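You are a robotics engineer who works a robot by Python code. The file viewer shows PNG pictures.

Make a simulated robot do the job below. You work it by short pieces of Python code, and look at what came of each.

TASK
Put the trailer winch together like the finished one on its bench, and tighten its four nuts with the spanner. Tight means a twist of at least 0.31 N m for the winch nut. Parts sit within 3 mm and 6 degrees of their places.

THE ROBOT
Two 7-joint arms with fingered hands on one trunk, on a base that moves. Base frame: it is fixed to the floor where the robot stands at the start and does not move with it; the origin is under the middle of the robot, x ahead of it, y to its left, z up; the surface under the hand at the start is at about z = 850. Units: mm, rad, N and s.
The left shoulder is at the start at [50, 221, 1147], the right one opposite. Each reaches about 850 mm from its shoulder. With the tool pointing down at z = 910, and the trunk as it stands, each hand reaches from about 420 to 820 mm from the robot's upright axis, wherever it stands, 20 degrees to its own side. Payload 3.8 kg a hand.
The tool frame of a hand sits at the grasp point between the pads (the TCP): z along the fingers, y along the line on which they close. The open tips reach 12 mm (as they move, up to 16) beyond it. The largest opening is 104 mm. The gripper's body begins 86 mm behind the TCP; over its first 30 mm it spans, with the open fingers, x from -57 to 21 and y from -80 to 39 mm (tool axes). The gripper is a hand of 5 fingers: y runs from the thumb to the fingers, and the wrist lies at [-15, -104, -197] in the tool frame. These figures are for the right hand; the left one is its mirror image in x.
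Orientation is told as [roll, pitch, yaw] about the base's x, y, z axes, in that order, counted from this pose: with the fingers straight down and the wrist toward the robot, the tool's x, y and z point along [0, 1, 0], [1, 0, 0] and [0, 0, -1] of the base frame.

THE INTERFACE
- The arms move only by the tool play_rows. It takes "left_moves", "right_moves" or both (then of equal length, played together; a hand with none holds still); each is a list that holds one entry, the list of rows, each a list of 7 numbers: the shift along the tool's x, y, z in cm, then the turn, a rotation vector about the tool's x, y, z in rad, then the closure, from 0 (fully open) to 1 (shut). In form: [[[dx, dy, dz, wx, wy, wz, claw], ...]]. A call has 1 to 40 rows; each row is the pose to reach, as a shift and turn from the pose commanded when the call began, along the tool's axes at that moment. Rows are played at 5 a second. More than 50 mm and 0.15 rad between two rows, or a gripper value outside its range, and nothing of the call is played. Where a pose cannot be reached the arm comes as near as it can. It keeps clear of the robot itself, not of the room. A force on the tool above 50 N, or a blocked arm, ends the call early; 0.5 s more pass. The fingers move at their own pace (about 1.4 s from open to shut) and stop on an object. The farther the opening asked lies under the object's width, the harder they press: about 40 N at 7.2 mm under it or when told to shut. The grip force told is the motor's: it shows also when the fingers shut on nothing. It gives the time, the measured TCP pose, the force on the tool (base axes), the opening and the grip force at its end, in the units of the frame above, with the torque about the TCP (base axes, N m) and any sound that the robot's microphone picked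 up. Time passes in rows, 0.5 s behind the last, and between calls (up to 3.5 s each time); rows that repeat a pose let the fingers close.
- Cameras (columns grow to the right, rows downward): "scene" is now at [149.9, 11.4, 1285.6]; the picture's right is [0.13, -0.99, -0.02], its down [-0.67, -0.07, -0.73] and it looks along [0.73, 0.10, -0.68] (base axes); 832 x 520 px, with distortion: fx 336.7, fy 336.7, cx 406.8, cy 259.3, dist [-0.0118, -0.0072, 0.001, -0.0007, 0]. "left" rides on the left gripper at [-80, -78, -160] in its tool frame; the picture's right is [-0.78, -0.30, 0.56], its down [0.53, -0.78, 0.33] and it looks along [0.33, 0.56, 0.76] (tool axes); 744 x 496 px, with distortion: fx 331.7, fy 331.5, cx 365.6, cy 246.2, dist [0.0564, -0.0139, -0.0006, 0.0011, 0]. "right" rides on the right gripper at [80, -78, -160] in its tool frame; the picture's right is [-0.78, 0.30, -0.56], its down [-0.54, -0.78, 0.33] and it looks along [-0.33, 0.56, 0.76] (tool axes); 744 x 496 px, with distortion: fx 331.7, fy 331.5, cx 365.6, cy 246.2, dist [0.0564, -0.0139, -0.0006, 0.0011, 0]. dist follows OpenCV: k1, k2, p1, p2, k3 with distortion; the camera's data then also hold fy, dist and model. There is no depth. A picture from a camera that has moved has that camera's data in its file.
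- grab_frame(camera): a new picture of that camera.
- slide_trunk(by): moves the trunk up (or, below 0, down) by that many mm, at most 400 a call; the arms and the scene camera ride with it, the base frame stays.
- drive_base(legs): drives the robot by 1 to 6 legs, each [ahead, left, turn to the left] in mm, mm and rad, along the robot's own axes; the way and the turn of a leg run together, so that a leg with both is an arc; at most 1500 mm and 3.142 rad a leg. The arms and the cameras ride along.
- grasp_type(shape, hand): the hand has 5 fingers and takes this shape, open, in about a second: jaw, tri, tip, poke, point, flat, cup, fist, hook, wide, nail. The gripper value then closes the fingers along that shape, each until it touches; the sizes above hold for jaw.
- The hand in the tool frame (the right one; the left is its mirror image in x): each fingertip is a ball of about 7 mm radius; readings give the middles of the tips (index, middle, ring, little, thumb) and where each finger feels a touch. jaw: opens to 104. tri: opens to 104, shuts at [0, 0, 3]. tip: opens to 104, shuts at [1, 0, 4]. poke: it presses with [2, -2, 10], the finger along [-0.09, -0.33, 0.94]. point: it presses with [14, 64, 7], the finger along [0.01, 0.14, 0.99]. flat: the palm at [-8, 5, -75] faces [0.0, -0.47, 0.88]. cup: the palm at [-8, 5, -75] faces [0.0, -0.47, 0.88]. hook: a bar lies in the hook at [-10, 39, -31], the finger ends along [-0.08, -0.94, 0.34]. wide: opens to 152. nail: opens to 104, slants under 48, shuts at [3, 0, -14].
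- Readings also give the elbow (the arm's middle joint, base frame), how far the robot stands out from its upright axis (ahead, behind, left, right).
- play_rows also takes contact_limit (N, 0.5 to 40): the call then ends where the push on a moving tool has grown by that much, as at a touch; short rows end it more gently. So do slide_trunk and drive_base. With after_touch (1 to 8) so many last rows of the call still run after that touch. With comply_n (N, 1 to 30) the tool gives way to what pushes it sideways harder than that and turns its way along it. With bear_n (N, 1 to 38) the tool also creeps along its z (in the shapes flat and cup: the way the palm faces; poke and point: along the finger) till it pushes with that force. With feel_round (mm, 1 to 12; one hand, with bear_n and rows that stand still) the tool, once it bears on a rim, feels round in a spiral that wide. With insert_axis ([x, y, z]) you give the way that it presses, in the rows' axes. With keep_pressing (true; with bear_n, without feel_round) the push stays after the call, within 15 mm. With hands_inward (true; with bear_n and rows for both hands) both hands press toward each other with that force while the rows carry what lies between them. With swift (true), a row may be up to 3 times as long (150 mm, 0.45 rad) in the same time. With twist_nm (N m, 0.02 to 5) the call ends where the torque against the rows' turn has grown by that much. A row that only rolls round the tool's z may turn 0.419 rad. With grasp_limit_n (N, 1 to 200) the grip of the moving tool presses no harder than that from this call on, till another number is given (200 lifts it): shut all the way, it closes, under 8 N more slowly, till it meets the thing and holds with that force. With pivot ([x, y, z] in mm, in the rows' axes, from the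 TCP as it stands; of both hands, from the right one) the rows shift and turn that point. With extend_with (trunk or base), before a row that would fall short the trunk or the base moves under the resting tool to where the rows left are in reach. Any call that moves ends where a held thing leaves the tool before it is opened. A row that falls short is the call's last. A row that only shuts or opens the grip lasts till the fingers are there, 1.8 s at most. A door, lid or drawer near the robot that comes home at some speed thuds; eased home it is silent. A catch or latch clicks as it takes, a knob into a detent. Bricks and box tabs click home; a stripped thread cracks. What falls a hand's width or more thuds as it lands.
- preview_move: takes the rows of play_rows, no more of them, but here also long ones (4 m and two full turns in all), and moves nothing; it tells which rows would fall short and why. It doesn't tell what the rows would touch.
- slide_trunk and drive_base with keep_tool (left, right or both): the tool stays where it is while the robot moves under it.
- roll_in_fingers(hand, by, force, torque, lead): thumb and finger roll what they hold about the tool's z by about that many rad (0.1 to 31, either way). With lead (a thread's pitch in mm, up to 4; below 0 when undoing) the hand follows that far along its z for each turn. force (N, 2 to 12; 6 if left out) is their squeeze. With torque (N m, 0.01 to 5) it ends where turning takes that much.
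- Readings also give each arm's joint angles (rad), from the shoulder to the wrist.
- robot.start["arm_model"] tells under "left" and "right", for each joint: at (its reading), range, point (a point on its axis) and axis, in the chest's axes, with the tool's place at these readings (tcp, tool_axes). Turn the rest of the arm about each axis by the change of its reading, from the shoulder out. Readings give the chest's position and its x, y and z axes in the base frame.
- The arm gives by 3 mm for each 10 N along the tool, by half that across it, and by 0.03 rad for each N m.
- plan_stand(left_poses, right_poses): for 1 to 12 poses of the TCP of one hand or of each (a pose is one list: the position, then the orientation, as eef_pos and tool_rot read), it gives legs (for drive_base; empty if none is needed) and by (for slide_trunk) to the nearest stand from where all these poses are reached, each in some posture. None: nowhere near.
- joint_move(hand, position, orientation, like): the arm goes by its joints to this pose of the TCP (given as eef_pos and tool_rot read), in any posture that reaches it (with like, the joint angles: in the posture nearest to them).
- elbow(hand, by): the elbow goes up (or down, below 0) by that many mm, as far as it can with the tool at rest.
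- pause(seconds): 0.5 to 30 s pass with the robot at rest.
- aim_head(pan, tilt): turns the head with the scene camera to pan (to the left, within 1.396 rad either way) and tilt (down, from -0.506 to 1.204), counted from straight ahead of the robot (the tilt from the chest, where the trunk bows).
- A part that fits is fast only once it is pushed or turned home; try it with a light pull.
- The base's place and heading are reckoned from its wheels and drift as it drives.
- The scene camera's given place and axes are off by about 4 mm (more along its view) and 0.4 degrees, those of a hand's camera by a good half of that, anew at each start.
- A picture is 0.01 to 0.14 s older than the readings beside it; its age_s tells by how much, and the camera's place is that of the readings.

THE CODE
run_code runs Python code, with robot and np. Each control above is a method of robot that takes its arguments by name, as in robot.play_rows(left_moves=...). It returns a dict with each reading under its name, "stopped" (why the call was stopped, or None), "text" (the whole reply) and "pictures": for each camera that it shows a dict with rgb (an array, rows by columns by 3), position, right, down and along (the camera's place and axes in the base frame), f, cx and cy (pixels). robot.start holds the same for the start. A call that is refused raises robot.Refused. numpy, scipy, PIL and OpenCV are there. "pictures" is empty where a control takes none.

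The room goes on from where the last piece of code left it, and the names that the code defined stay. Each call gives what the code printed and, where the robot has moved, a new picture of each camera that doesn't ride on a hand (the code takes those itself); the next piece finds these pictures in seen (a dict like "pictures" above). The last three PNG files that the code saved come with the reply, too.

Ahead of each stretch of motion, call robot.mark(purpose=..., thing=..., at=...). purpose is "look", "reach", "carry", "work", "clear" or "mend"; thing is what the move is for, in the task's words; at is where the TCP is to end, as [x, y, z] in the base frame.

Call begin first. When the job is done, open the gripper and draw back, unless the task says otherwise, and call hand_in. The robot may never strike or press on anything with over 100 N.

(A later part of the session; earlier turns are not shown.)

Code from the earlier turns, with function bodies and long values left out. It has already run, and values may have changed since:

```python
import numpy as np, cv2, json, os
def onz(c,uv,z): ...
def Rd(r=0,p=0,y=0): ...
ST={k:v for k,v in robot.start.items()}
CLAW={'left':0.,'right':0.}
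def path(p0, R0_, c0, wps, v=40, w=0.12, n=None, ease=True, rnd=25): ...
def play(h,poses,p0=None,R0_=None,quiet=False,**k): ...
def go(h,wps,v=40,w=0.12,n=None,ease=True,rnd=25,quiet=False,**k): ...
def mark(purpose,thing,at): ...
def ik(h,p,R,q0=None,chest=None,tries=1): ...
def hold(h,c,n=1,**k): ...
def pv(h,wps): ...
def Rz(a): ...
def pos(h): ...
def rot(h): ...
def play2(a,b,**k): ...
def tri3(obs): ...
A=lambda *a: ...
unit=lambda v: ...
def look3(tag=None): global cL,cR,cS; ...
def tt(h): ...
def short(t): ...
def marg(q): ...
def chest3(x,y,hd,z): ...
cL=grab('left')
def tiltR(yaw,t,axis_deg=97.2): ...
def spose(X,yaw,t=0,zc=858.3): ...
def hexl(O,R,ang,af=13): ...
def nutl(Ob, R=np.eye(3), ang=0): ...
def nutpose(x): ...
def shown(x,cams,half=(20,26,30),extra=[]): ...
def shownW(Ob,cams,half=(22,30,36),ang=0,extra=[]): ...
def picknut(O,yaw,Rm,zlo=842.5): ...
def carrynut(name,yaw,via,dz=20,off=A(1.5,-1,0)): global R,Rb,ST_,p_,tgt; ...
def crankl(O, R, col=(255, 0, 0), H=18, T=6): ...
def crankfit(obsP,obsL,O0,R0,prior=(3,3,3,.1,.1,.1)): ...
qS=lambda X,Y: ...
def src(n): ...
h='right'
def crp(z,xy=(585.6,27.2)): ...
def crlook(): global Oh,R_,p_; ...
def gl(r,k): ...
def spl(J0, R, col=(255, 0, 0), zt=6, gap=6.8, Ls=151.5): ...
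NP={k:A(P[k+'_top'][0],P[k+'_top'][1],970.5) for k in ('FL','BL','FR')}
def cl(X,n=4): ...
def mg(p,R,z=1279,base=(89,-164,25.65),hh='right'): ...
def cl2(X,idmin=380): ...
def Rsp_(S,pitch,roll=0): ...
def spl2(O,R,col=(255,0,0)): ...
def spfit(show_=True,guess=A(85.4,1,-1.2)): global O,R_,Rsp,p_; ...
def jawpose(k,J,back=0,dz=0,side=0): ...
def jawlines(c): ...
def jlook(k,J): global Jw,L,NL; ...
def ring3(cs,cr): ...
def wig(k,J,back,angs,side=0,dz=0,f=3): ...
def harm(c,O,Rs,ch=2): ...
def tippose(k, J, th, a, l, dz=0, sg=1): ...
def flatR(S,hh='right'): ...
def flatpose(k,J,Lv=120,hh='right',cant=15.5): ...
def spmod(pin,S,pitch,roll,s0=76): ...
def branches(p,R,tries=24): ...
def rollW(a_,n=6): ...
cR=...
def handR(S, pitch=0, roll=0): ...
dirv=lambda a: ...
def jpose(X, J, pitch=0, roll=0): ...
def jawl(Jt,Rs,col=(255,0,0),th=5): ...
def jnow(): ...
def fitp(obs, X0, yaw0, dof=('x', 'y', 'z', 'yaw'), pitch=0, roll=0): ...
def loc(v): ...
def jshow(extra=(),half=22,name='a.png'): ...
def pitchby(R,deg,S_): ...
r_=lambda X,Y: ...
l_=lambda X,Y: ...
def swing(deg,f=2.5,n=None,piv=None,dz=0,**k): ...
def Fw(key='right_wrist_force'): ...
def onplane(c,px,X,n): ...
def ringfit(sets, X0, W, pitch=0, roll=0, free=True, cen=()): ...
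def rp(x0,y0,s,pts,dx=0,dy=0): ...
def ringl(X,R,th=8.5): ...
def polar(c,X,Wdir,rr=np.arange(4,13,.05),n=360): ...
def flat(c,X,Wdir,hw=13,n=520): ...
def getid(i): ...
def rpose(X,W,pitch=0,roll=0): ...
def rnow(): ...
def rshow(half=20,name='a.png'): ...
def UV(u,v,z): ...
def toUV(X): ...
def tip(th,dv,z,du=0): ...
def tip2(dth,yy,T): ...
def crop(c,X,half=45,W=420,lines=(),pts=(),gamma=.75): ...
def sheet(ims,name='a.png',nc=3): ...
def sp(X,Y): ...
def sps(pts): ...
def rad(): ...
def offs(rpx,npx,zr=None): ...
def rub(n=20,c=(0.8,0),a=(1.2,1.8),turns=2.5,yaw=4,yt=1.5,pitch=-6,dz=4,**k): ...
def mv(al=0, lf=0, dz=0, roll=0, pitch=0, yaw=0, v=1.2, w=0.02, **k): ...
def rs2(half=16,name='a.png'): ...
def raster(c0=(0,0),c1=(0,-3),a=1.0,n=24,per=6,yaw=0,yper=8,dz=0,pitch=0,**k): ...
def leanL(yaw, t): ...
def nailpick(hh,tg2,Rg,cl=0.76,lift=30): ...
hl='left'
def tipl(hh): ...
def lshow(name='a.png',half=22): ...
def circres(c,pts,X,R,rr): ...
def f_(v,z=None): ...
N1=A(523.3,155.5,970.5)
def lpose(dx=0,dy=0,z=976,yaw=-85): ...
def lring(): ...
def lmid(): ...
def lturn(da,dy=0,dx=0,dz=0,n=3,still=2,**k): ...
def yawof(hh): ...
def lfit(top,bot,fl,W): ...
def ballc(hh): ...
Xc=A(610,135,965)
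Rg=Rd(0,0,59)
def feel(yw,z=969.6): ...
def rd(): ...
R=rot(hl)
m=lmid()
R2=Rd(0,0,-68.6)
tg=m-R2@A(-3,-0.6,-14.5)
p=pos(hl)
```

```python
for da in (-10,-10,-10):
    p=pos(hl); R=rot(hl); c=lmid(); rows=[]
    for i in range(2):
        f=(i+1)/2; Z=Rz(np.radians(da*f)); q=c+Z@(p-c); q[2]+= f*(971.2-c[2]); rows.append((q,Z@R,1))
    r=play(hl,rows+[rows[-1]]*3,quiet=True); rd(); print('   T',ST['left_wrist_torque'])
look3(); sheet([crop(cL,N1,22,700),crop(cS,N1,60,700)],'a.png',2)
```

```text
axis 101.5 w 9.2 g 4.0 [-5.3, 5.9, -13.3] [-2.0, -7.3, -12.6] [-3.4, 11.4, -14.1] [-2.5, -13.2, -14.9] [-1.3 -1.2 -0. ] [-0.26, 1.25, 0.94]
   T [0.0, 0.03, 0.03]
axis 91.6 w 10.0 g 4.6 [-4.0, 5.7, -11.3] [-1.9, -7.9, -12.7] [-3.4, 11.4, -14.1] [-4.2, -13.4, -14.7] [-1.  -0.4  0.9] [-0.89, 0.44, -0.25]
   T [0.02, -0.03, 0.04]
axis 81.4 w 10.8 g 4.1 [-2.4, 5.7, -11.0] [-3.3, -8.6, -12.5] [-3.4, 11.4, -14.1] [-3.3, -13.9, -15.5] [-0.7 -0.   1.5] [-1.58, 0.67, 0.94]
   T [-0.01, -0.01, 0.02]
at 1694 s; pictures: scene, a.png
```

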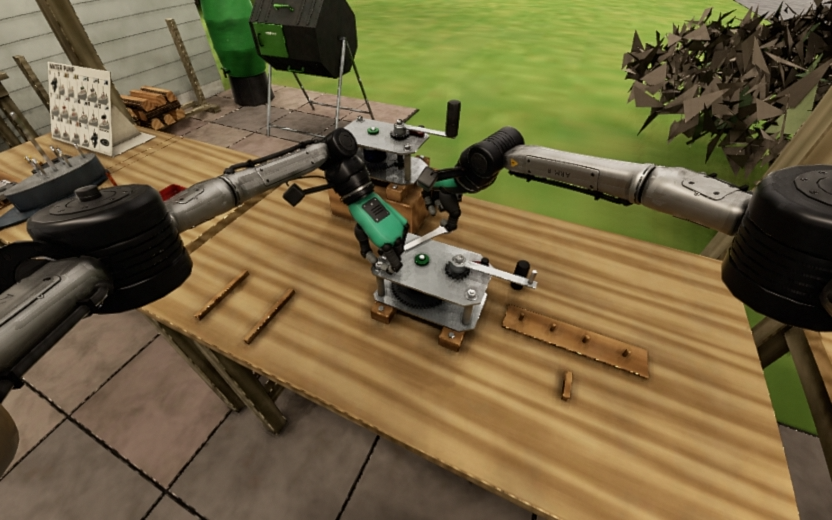

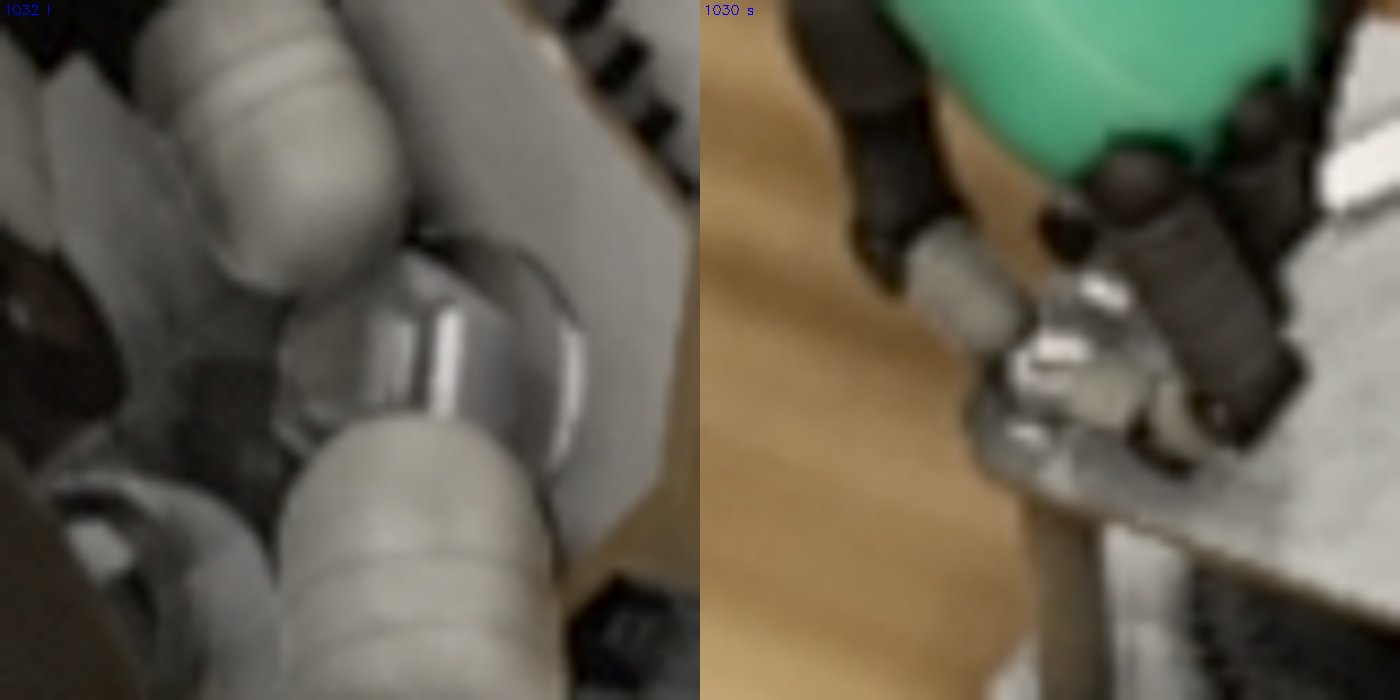

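```python
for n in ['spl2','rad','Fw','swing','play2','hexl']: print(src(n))
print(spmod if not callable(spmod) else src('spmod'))
ch=chest3(89,-164,25.65,ST['chest position'][2]); print(ST['chest position'],ST['left_joint angles'])
def lbr(p,R,hh='left',tries=24):
    o=[x[1] for x in ik(hh,np.array(p,float),R,chest=ch,tries=tries) if x[0]<2]; out={}
    for q in o:
        k=('+' if q[5]>0 else '-')+('p' if q[6]>1 else 'n' if q[6]<-1 else '0')+('P' if q[4]>0 else 'N')
        if k not in out or marg(q).min()>marg(out[k]).min(): out[k]=q
    return {k:(np.round(v,2).tolist(),round(float(marg(v).min()),2)) for k,v in out.items()}
print('pick',lbr(A(610,140,955),Rd(0,0,58)))
for nm,J0 in (('FL',-23.6),('BL',-14.5),('FR',-27.5),('PO',-9)):
    for J_ in (J0+5,J0-50):
        p=A(*NP[nm])-75*dirv(J_)+A(0,0,-13); print(nm,J_,np.round(p),lbr(p,Rd(0,0,J_+90)))
```

```text
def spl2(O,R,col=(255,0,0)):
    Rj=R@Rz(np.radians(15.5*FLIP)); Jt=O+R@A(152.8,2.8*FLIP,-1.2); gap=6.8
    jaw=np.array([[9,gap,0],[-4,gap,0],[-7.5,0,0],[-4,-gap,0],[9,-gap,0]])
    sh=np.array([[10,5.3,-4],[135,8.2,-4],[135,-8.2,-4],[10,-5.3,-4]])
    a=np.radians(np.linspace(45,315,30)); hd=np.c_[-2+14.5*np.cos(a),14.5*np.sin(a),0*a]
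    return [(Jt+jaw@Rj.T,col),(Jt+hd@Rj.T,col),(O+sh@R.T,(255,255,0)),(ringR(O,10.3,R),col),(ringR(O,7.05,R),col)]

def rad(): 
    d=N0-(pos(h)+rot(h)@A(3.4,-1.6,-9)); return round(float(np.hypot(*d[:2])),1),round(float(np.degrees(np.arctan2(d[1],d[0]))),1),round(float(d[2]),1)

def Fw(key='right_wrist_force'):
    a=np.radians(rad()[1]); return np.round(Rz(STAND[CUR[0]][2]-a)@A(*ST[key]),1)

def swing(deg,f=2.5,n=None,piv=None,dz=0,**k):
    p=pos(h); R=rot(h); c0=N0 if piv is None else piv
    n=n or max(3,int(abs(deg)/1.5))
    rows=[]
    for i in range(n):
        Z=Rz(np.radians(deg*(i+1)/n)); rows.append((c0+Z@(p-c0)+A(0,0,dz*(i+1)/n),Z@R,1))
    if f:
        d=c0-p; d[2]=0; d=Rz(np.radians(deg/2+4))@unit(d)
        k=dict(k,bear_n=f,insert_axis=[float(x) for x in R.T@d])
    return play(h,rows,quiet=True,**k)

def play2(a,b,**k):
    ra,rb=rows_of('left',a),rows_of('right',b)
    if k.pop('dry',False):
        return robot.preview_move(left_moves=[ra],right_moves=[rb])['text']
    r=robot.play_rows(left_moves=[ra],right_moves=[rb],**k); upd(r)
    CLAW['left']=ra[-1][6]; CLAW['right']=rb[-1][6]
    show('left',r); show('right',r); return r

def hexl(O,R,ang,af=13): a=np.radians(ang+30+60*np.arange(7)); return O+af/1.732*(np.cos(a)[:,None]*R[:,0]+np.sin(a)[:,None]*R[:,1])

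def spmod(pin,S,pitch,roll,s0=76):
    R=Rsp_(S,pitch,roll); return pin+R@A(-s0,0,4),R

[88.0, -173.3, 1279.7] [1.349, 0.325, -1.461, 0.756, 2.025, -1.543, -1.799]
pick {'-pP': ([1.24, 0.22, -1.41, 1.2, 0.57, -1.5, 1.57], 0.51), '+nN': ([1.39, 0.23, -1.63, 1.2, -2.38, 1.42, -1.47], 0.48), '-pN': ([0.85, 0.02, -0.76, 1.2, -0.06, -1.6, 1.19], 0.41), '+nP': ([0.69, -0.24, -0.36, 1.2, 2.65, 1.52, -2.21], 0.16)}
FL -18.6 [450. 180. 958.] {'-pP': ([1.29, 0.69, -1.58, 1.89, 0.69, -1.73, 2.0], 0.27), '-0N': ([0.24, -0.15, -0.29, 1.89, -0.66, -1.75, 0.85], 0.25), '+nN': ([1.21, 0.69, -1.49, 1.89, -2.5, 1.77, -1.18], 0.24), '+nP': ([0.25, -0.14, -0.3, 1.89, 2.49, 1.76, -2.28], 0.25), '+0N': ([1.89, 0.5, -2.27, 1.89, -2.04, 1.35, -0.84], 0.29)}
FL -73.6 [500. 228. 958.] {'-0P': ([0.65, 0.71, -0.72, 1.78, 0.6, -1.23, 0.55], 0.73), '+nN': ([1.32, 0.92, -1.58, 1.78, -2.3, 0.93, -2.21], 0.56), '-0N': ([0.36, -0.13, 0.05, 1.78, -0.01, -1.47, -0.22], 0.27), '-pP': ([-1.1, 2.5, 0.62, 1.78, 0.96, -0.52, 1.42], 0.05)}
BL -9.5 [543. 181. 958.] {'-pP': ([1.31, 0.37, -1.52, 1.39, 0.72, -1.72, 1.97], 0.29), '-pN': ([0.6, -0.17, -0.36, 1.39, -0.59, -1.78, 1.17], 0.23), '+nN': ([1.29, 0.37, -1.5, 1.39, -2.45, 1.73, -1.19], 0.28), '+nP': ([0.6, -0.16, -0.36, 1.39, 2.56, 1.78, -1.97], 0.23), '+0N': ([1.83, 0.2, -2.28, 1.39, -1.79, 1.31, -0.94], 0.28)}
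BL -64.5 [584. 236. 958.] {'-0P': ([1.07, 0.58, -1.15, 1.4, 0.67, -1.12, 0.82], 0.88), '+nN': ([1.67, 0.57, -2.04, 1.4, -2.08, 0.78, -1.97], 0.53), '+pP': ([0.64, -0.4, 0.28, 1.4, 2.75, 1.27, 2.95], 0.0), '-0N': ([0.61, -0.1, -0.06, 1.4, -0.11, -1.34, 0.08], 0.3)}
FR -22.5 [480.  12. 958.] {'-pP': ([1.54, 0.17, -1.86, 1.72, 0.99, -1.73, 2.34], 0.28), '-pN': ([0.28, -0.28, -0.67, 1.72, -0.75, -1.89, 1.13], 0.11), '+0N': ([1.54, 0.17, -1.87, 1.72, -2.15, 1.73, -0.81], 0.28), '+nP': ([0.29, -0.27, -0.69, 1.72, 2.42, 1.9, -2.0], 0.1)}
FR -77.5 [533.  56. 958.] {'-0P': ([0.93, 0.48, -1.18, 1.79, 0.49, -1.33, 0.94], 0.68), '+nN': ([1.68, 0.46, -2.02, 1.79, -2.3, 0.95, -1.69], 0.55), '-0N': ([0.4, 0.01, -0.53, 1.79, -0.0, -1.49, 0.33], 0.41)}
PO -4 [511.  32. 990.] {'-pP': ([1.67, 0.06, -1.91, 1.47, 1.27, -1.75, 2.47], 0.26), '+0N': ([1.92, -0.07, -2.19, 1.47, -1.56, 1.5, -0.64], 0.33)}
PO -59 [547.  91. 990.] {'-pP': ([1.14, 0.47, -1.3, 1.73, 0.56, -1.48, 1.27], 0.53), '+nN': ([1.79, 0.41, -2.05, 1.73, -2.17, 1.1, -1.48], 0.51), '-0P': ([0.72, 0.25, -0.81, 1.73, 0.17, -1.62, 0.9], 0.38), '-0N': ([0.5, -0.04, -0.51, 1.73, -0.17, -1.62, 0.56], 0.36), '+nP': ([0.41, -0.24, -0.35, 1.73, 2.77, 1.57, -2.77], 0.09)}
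at 1694 s; pictures: none, as the robot has not moved
```

```python
p=pos(hl); R=rot(hl)
mark('reach','spanner',A(610,140,1010))
r=play(hl,[(p,R,0.82),(p+A(0,0,3),R,0.78),(p+A(0,0,14),R,0.76)],quiet=True)
wl=[(p+A(0,0,50),Rd(0,0,-80),0.76),(A(540,160,1040),Rd(0,0,-20),0.76),(A(580,150,1035),Rd(0,0,30),0.76),(A(608,142,1010),Rd(0,0,58),0.76)]
wr=[(A(680,60,1060),Rd(0,0,52),0.7),(A(670,-60,1110),Rd(0,0,45),0.7),(A(640,-170,1110),Rd(0,0,45),0.7)]
a=path(pos('left'),rot('left'),0.76,wl,40,0.13); b=path(pos('right'),rot('right'),CLAW['right'],wr,40,0.12,n=14)
b=b+[b[-1]]*(len(a)-len(b)); print(len(a))
print(play2(a,b,dry=True)[:400])
```

```text
24
every row is in reach
left fingertips at the last pose, as now bent (base frame): [[634.0, 170.0, 1024.0], [614.0, 155.0, 1059.0], [597.0, 161.0, 1067.0], [587.0, 166.0, 1073.0], [613.0, 136.0, 1026.0]]
right fingertips at the last pose, as now bent (base frame): [[669.0, -141.0, 1126.0], [661.0, -167.0, 1160.0], [670.0, -180.0, 1168.0], [678.0, -189.0, 1175.0], [642.0, -171.0, 1128.0]]
at 1696 s; pictures: scene
```

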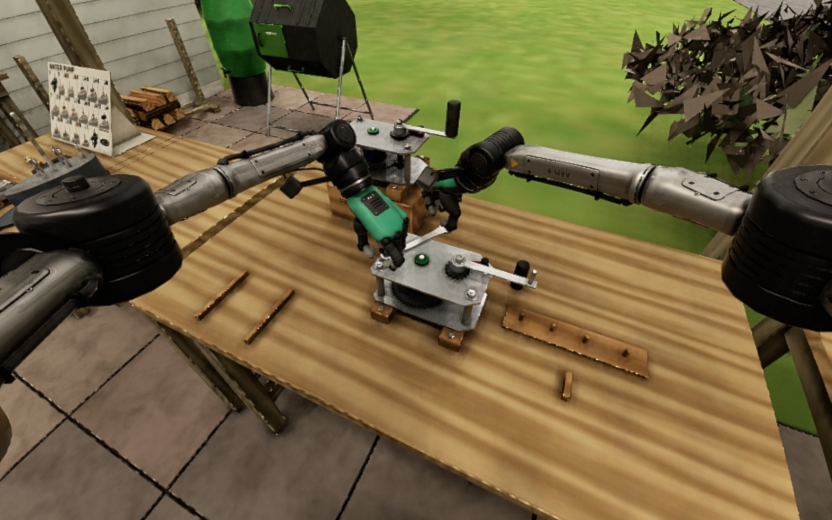

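```python
r=play2(a,b)
look3(); Xc=A(610,140,965)
sheet([crop(cL,Xc,110,800),crop(cS,Xc,110,800),crop(cR,Xc,110,800)],'a.png',3); print(ST['left_joint angles'])
```

```text
left t 1700.8 pos [622.6, 155.0, 1009.9] rot [ 0.3  0.2 59. ] F [-0.3, 0.5, -0.4] T [-0.03, 0.02, -0.04] w 24.9 g 0.0 stopped None
   | left joints allow a turn about the tool's z of: [2.269, -0.873]
   | right joints allow a turn about the tool's z of: [5.934, -0.175]
right t 1700.8 pos [657.5, -157.6, 1112.8] rot [ 0.   0.1 46. ] F [0.0, -0.2, -0.9] T [0.04, 0.01, -0.03] w 30.7 g 0.1 stopped None
   | left joints allow a turn about the tool's z of: [2.269, -0.873]
   | right joints allow a turn about the tool's z of: [5.934, -0.175]
[1.587, 0.248, -1.78, 1.251, 0.974, -1.407, 1.688]
at 1701 s; pictures: scene
```

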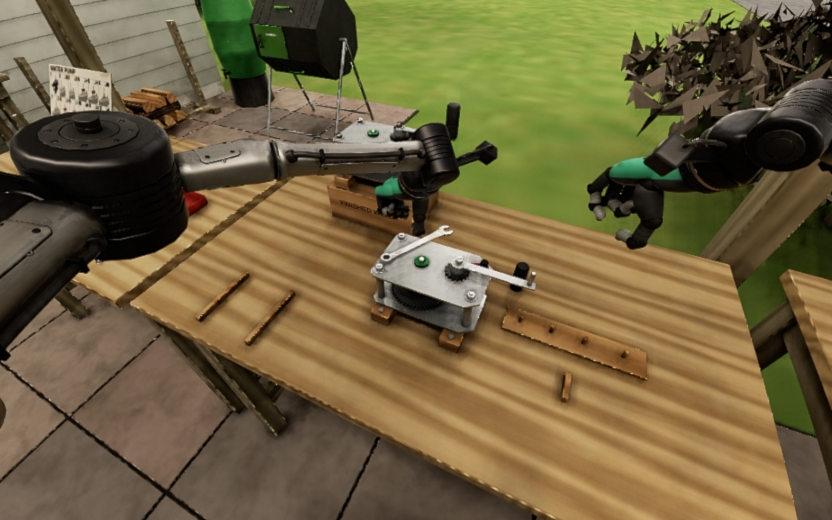

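```python
sheet([crop(cL,Xc,100,900),crop(cS,Xc,100,900)],'a.png',2)
```

```text
at 1701 s; pictures: a.png
```

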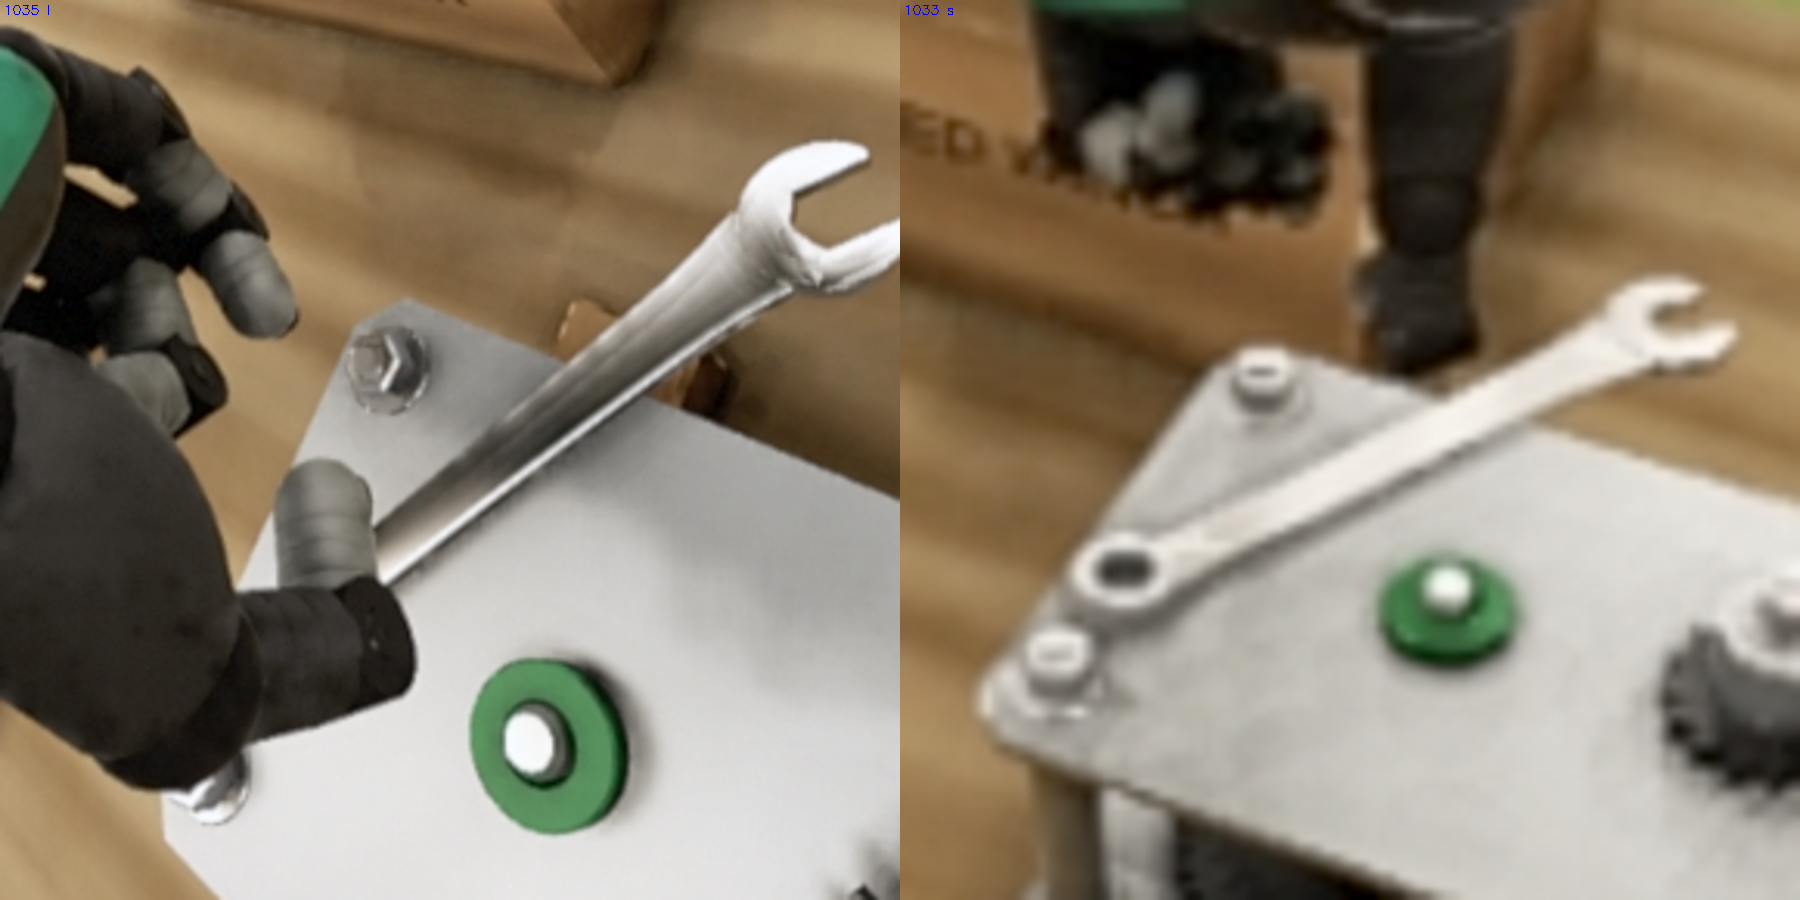

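```python
th=onz(*sp(793,222),966); a_=onz(*sp(395,542),966); b_=onz(*sp(700,300),965.5)
print('throat',th,'shank',a_,b_); d=unit(b_-a_); J_=np.degrees(np.arctan2(d[1],d[0])); print('J',J_)
print('tri throat',tri3([sp(793,222),sp(1655,322)]))
print('axle',tri3([sp(529,740),sp(1445,585)]), onz(*sp(529,740),977),'BL',onz(*sp(365,354),972.5),tri3([sp(365,354),sp(1262,365)]))
print('ring(scene)',onz(*sp(1125,568),970.5),'FL(scene)',onz(*sp(1057,648),971.5))
d[2]=0; d=unit(d); O_=a_+d*((th-a_)@d-145.5); print('ring',O_); G=O_+78*d; print('CoM',G,toUV(G))
AX=A(577.1,97.5,977); print('axle rel CoM along,left',(AX-G)@d,(AX-G)@np.cross([0,0,1],d), 'BL',(A(617.5,168.5,970)-G)@d,(A(617.5,168.5,970)-G)@np.cross([0,0,1],d))
```

```text
throat [682.54 103.23 966.  ] shank [587.06 140.83 966.  ] [661.81 110.93 965.5 ]
J -21.802564454035664
tri throat (array([682.13, 103.28, 967.54]), [0.5, 0.5])
axle (array([576.81,  96.75, 973.88]), [1.3, 1.3]) [578.11  94.42 977.  ] BL [617.36 166.98 972.5 ] (array([617.29, 168.07, 972.1 ]), [0.7, 0.7])
ring(scene) [549.34 158.97 970.5 ] FL(scene) [522.04 156.83 971.5 ]
ring [547.24 156.76 966.  ]
CoM [619.66 127.79 966.  ] [ 46.   24.7 966. ]
axle rel CoM along,left -28.268435890254633 -43.92730990805128 BL -17.128346907871805 36.99894304773922
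at 1701 s; pictures: none, as the robot has not moved
```

```python
G=O_+78*d; G[2]=968.9; Rg=Rd(0,0,J_+90); tg=G-Rg@A(-3,-1,-14.4); print(np.round(tg,1))
mark('reach','spanner',tg)
r=go(hl,[(tg+A(0,0,25),Rg,0.76),(tg+A(0,0,8),Rg,0.76)],v=12,w=0.06,quiet=True)
look3(); print(lmid()-G, yawof(hl))
T=[(np.array([A(t[0],t[1],964)+7*dirv(a) for a in range(0,361,20)]),(0,255,0)) for t in tipl(hl)]
sheet([crop(cL,G,45,900,T),crop(cS,G,70,900)],'a.png',2)
```

```text
[617.2 129.8 954.5]
[-1.26 -0.27  8.19] 68.3390713105607
at 1703 s; pictures: scene, a.png
```

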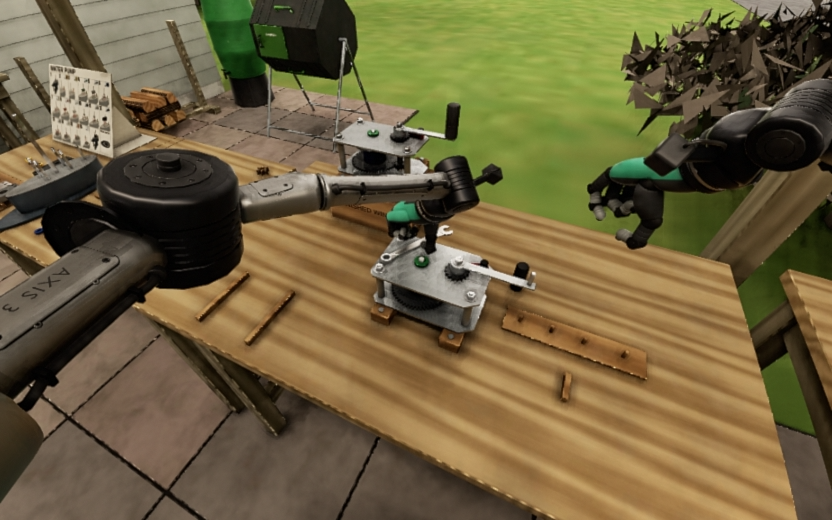

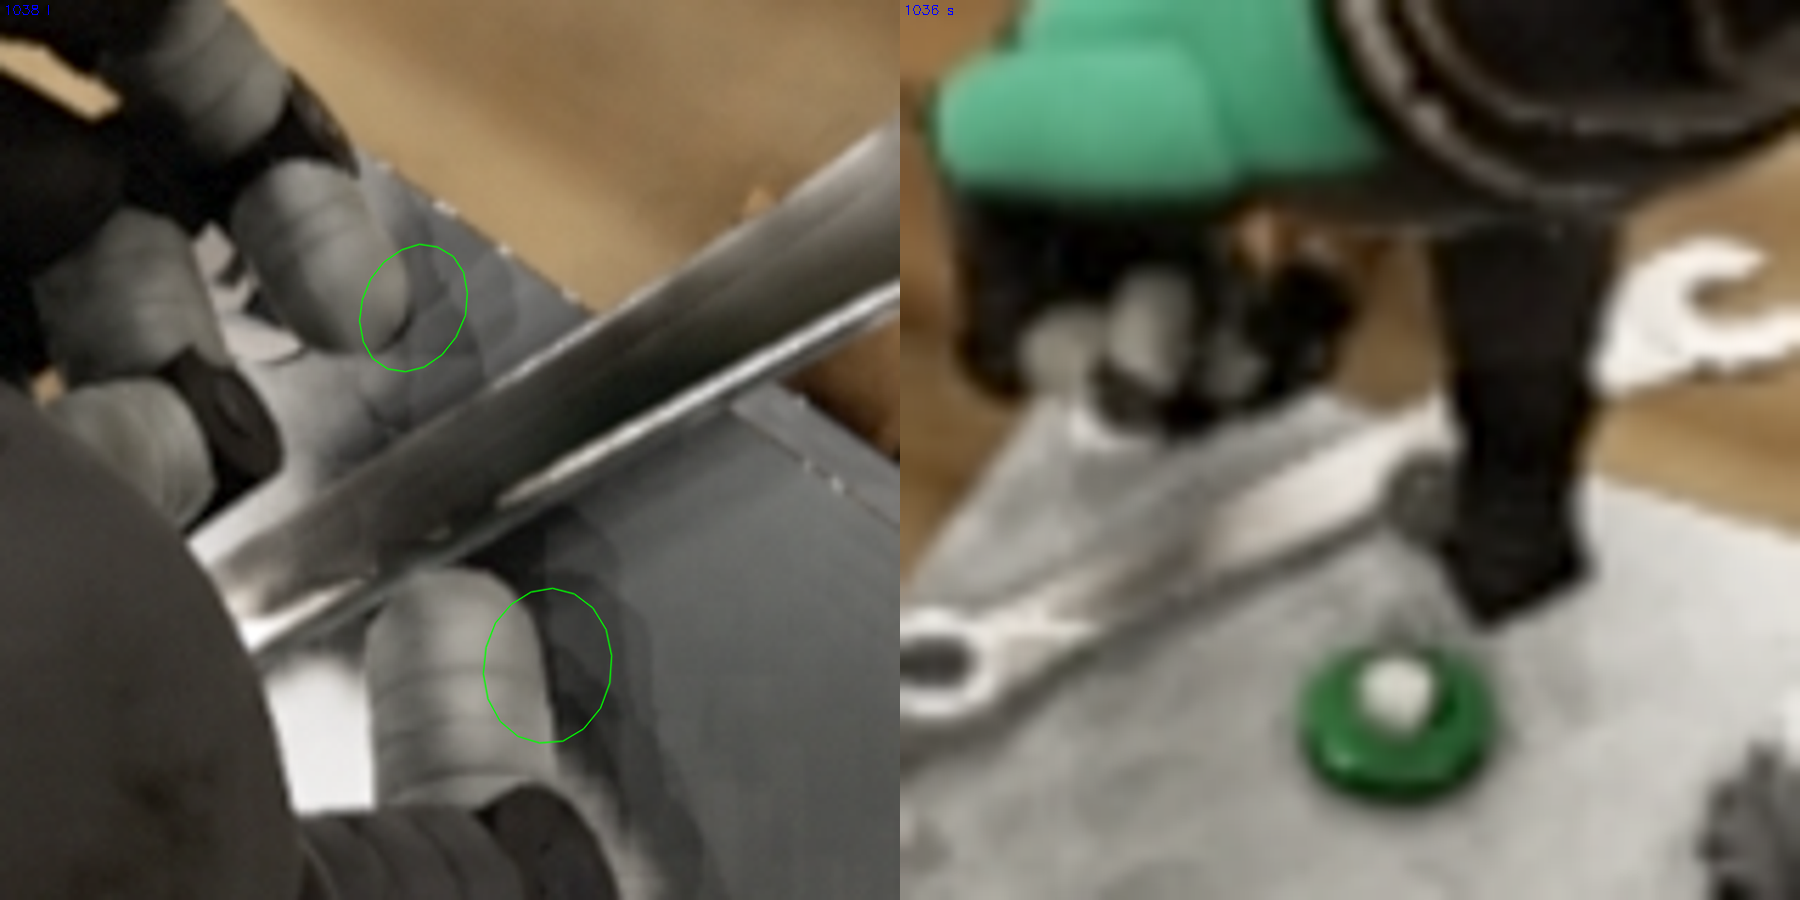

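```python
tg2=tg+1.3*Rg[:,1]+0.8*d
p=nailpick(hl,tg2,Rg,0.76,lift=18)
print(p,tt(hl),ST['left_fingertips'][0],ST['left_fingertips'][4])
look3(); Xc=lmid()
sheet([crop(cL,Xc+30*d,80,900),crop(cS,Xc,110,900)],'a.png',2)
```

```text
left t 1706.5 pos [632.2, 142.1, 954.9] rot [-0.2 -0.2 69.1] F [0.6, 0.3, 3.9] T [-0.04, -0.01, 0.01] w 0.2 g 5.1 stopped None
   | left_mean force: [0.32, 0.28, 2.74]
   | left_touch: [[-4.4, -0.7, -9.7], -, -, -, [-3.3, -8.2, -10.4]]
   | right_mean force: [-0.07, 0.07, 0.18]
   | left joints allow a turn about the tool's z of: [2.269, -0.524]
[618.39 130.66 954.9 ] [-4.4, -0.7, -9.7] None [-3.3, -8.2, -10.4] [-5.6, 3.2, -14.0] [-3.3, -9.2, -15.8]
at 1707 s; pictures: scene, a.png
```

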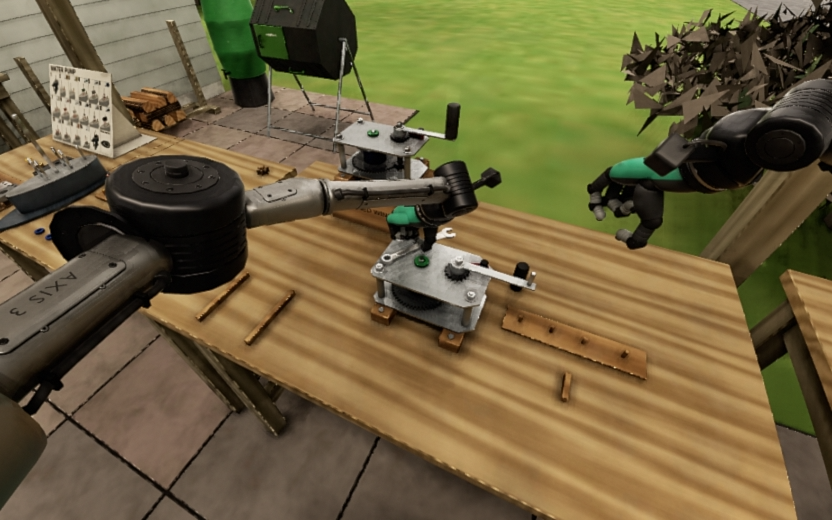

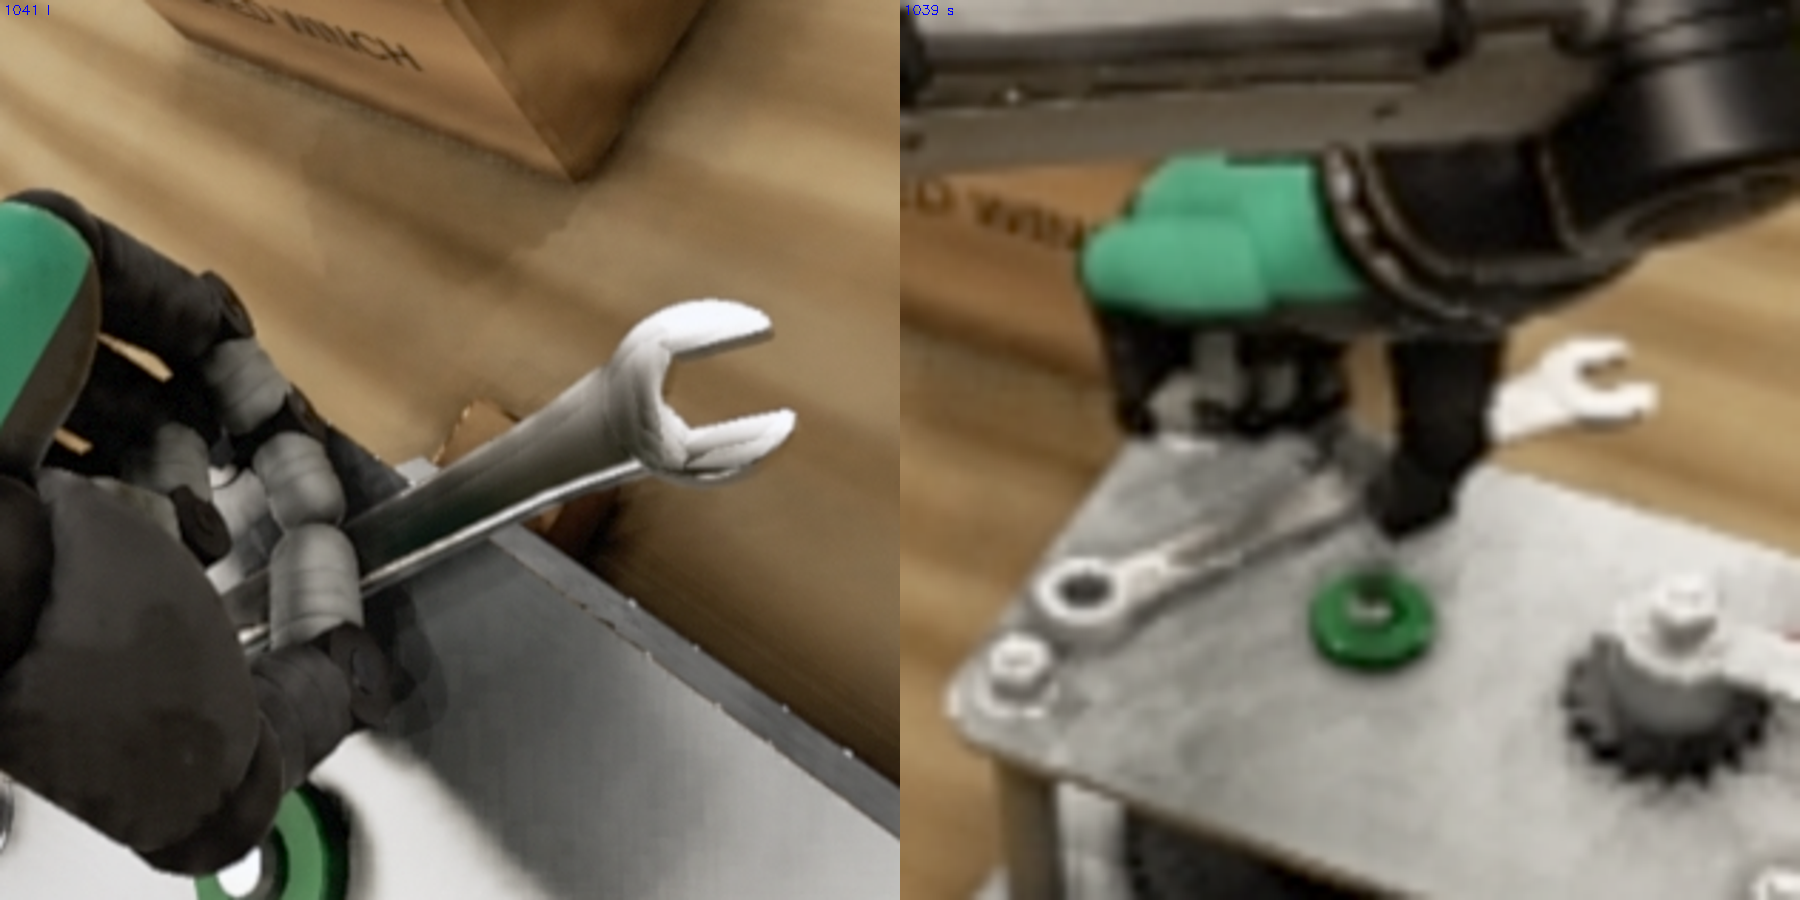

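```python
p=pos(hl); R=Rg
mark('mend','spanner',tg2)
r=play(hl,[(p+A(0,0,3),R,1),(p+A(0,0,7),R,0.9),(tg2+A(0,0,7),R,0.78),(tg2+A(0,0,4),R,0.76),(tg2+A(0,0,2),R,0.76)],quiet=True)
r=hold(hl,0.76,4,bear_n=5.5)
print(tt(hl),ST['left_touch'],ST['left_fingertips'])
look3()
sheet([crop(cL,G,45,900),crop(cS,G,70,900)],'a.png',2)
```

```text
left t 1709.4 pos [632.0, 142.8, 954.5] rot [ 0.3 -0.1 68.8] F [-0.5, 0.5, 6.2] T [0.05, 0.07, 0.1] w 25.5 g 0.0 stopped None
   | left_mean force: [-0.1, 0.43, 3.62]
   | left_touch: [[-6.1, 15.0, -7.4], -, -, -, [-2.4, -20.4, -12.3]]
   | right_mean force: [-0.37, 0.05, 0.18]
   | left joints allow a turn about the tool's z of: [2.269, -0.524]
[-6.1, 15.0, -7.4] None [-2.4, -20.4, -12.3] [[-6.1, 15.0, -7.4], None, None, None, [-2.4, -20.4, -12.3]] [[-1.7, 20.1, -13.9], [9.2, -4.1, -47.5], [25.3, -7.3, -55.0], [36.9, -7.9, -61.5], [-1.8, -19.6, -16.4]]
at 1709 s; pictures: scene, a.png
```

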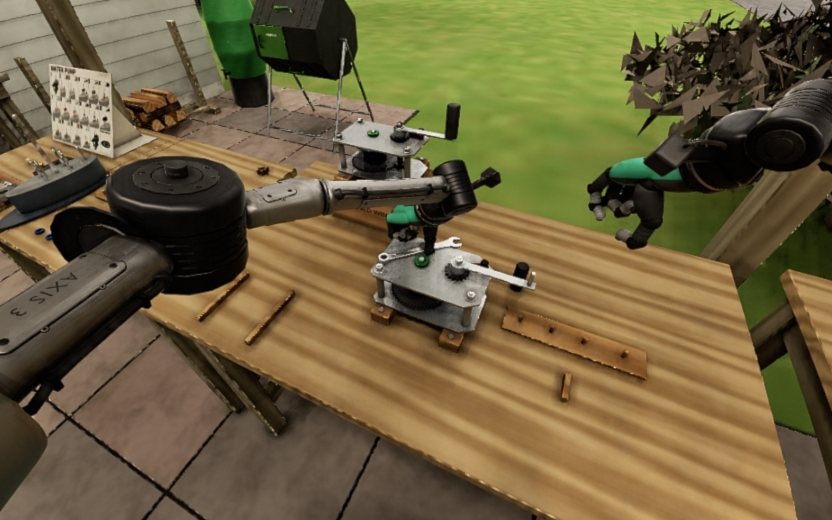

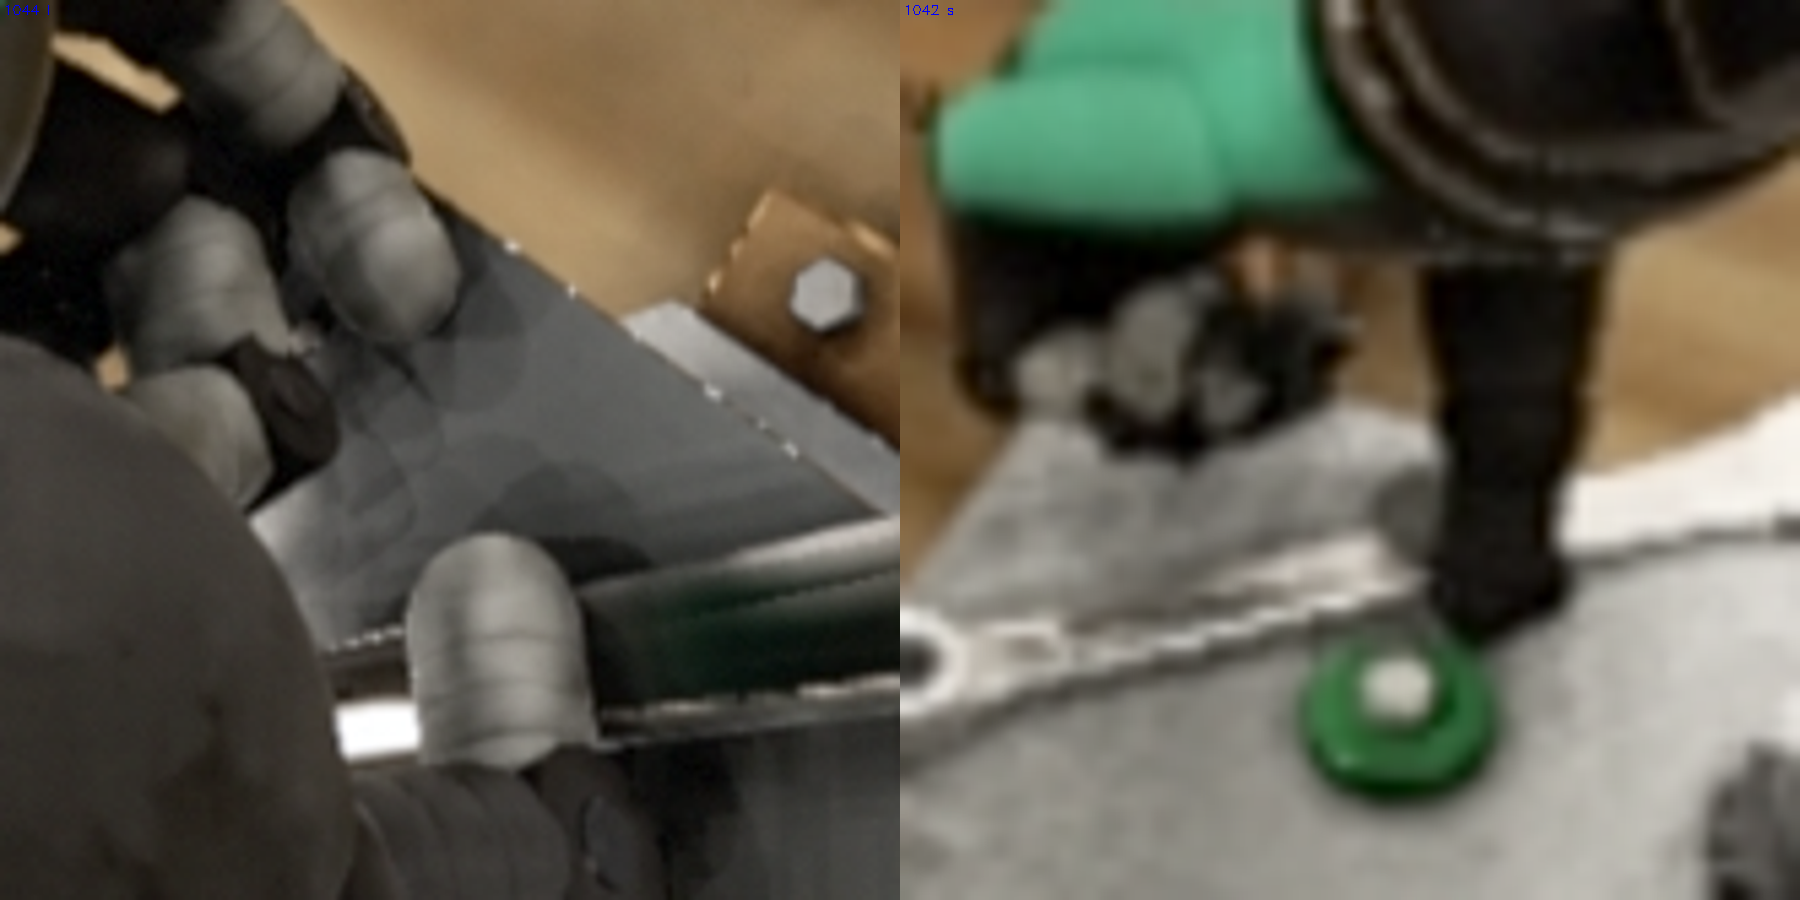

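```python
p=pos(hl); R=Rg; yv=Rg[:,1]
rows=[(p+yv*k+A(0,0,0.6),R,0.76) for k in (2,5,8,11,14,15)]+[(p+yv*15+A(0,0,z),R,0.76) for z in (3,7)]+[(p+yv*8+A(0,0,11),R,0.76),(p+yv*1+A(0,0,12),R,0.76)]
r=play(hl,rows)
look3()
sheet([crop(cL,G+25*d,75,900),crop(cS,G,100,900)],'a.png',2)
```

```text
left t 1715.4 pos [632.8, 143.5, 964.3] rot [-0.3  0.2 68.9] F [0.7, -0.1, -0.9] T [0.01, -0.01, 0.0] w 24.0 g 0.0 stopped None
   | left_touch: [-, -, -, -, [-1.5, -21.4, -8.1]]
   | left joints allow a turn about the tool's z of: [2.269, -0.524]
at 1715 s; pictures: scene, a.png
```

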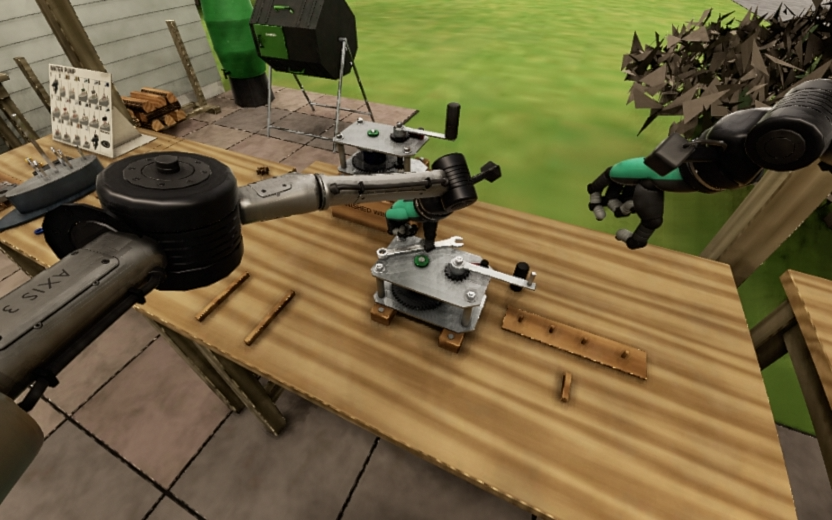

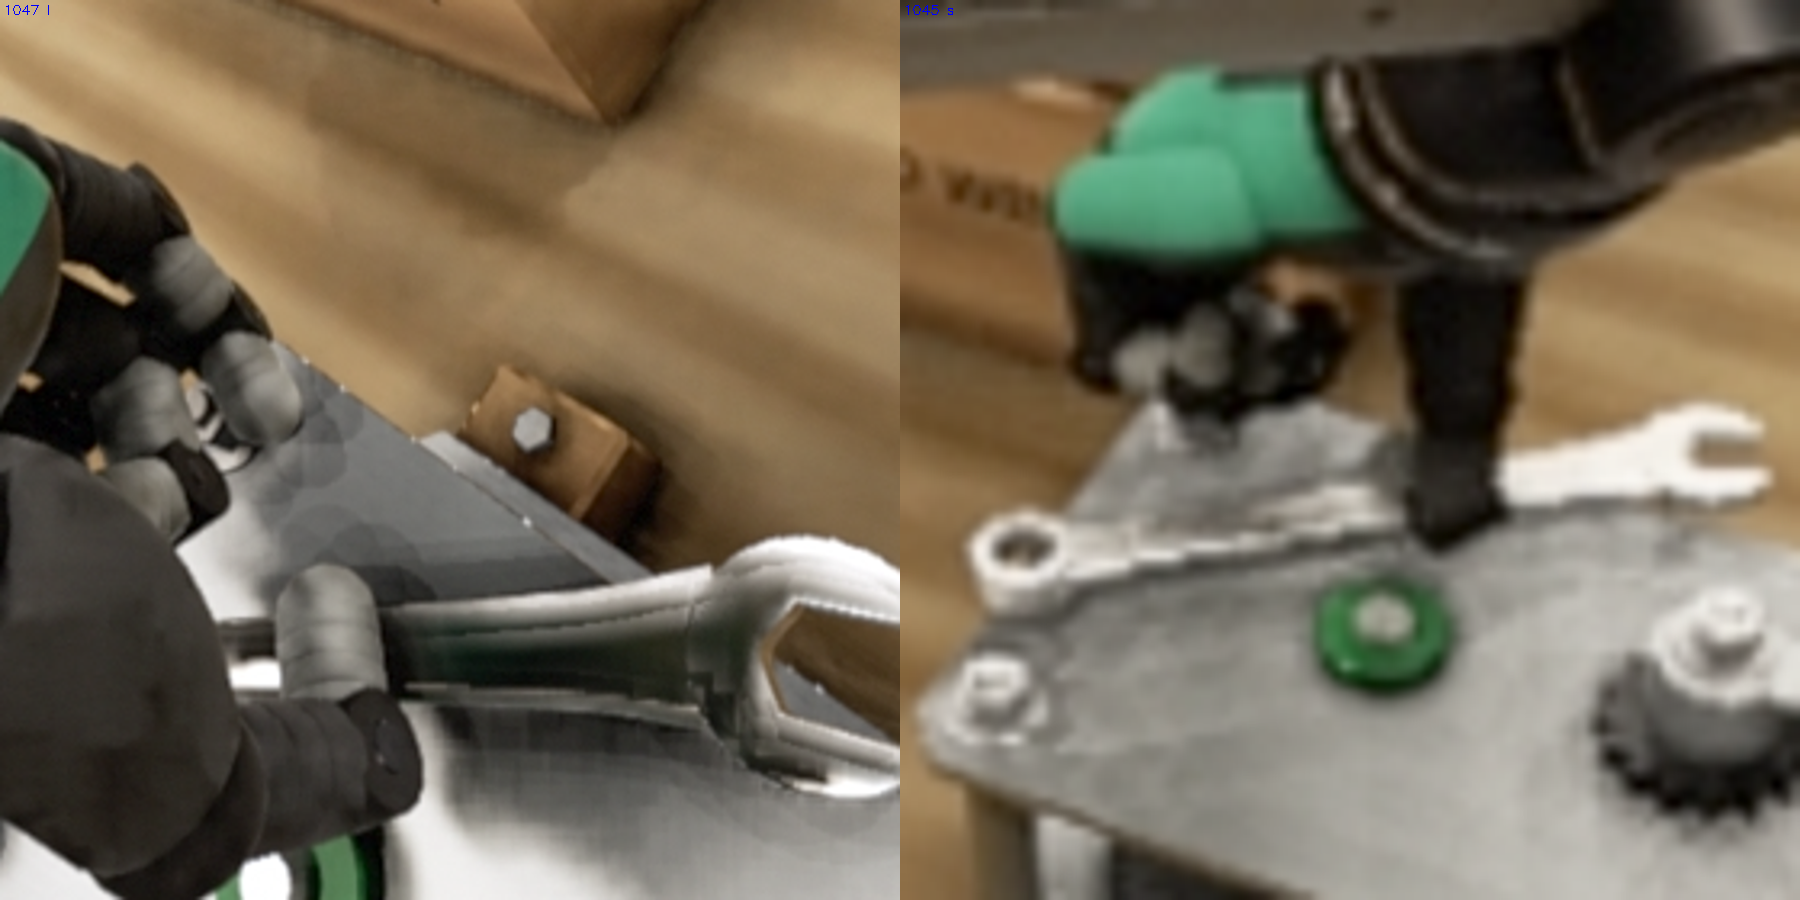

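```python
p=pos(hl); R=Rg
pB=A(398,208,866)
wps=[(p+A(0,0,30),R,0.76),(A(520,185,1005),R,0.76),(A(420,208,1000),R,0.76),(A(398,208,950),R,0.76),(pB,R,0.76)]
print(short(pv(hl,[(a_,b_) for a_,b_,c_ in wps])))
mark('mend','spanner',pB)
r=go(hl,wps[:1],v=8,quiet=True); print(tt(hl),ST['left_wrist_force'])
look3()
sheet([crop(cL,lmid(),75,900),crop(cS,lmid(),100,900)],'a.png',2)
```

```text
every row is in reach
None None [-1.7, -20.5, -8.2] [-0.6, 0.0, -0.3]
at 1717 s; pictures: scene, a.png
```

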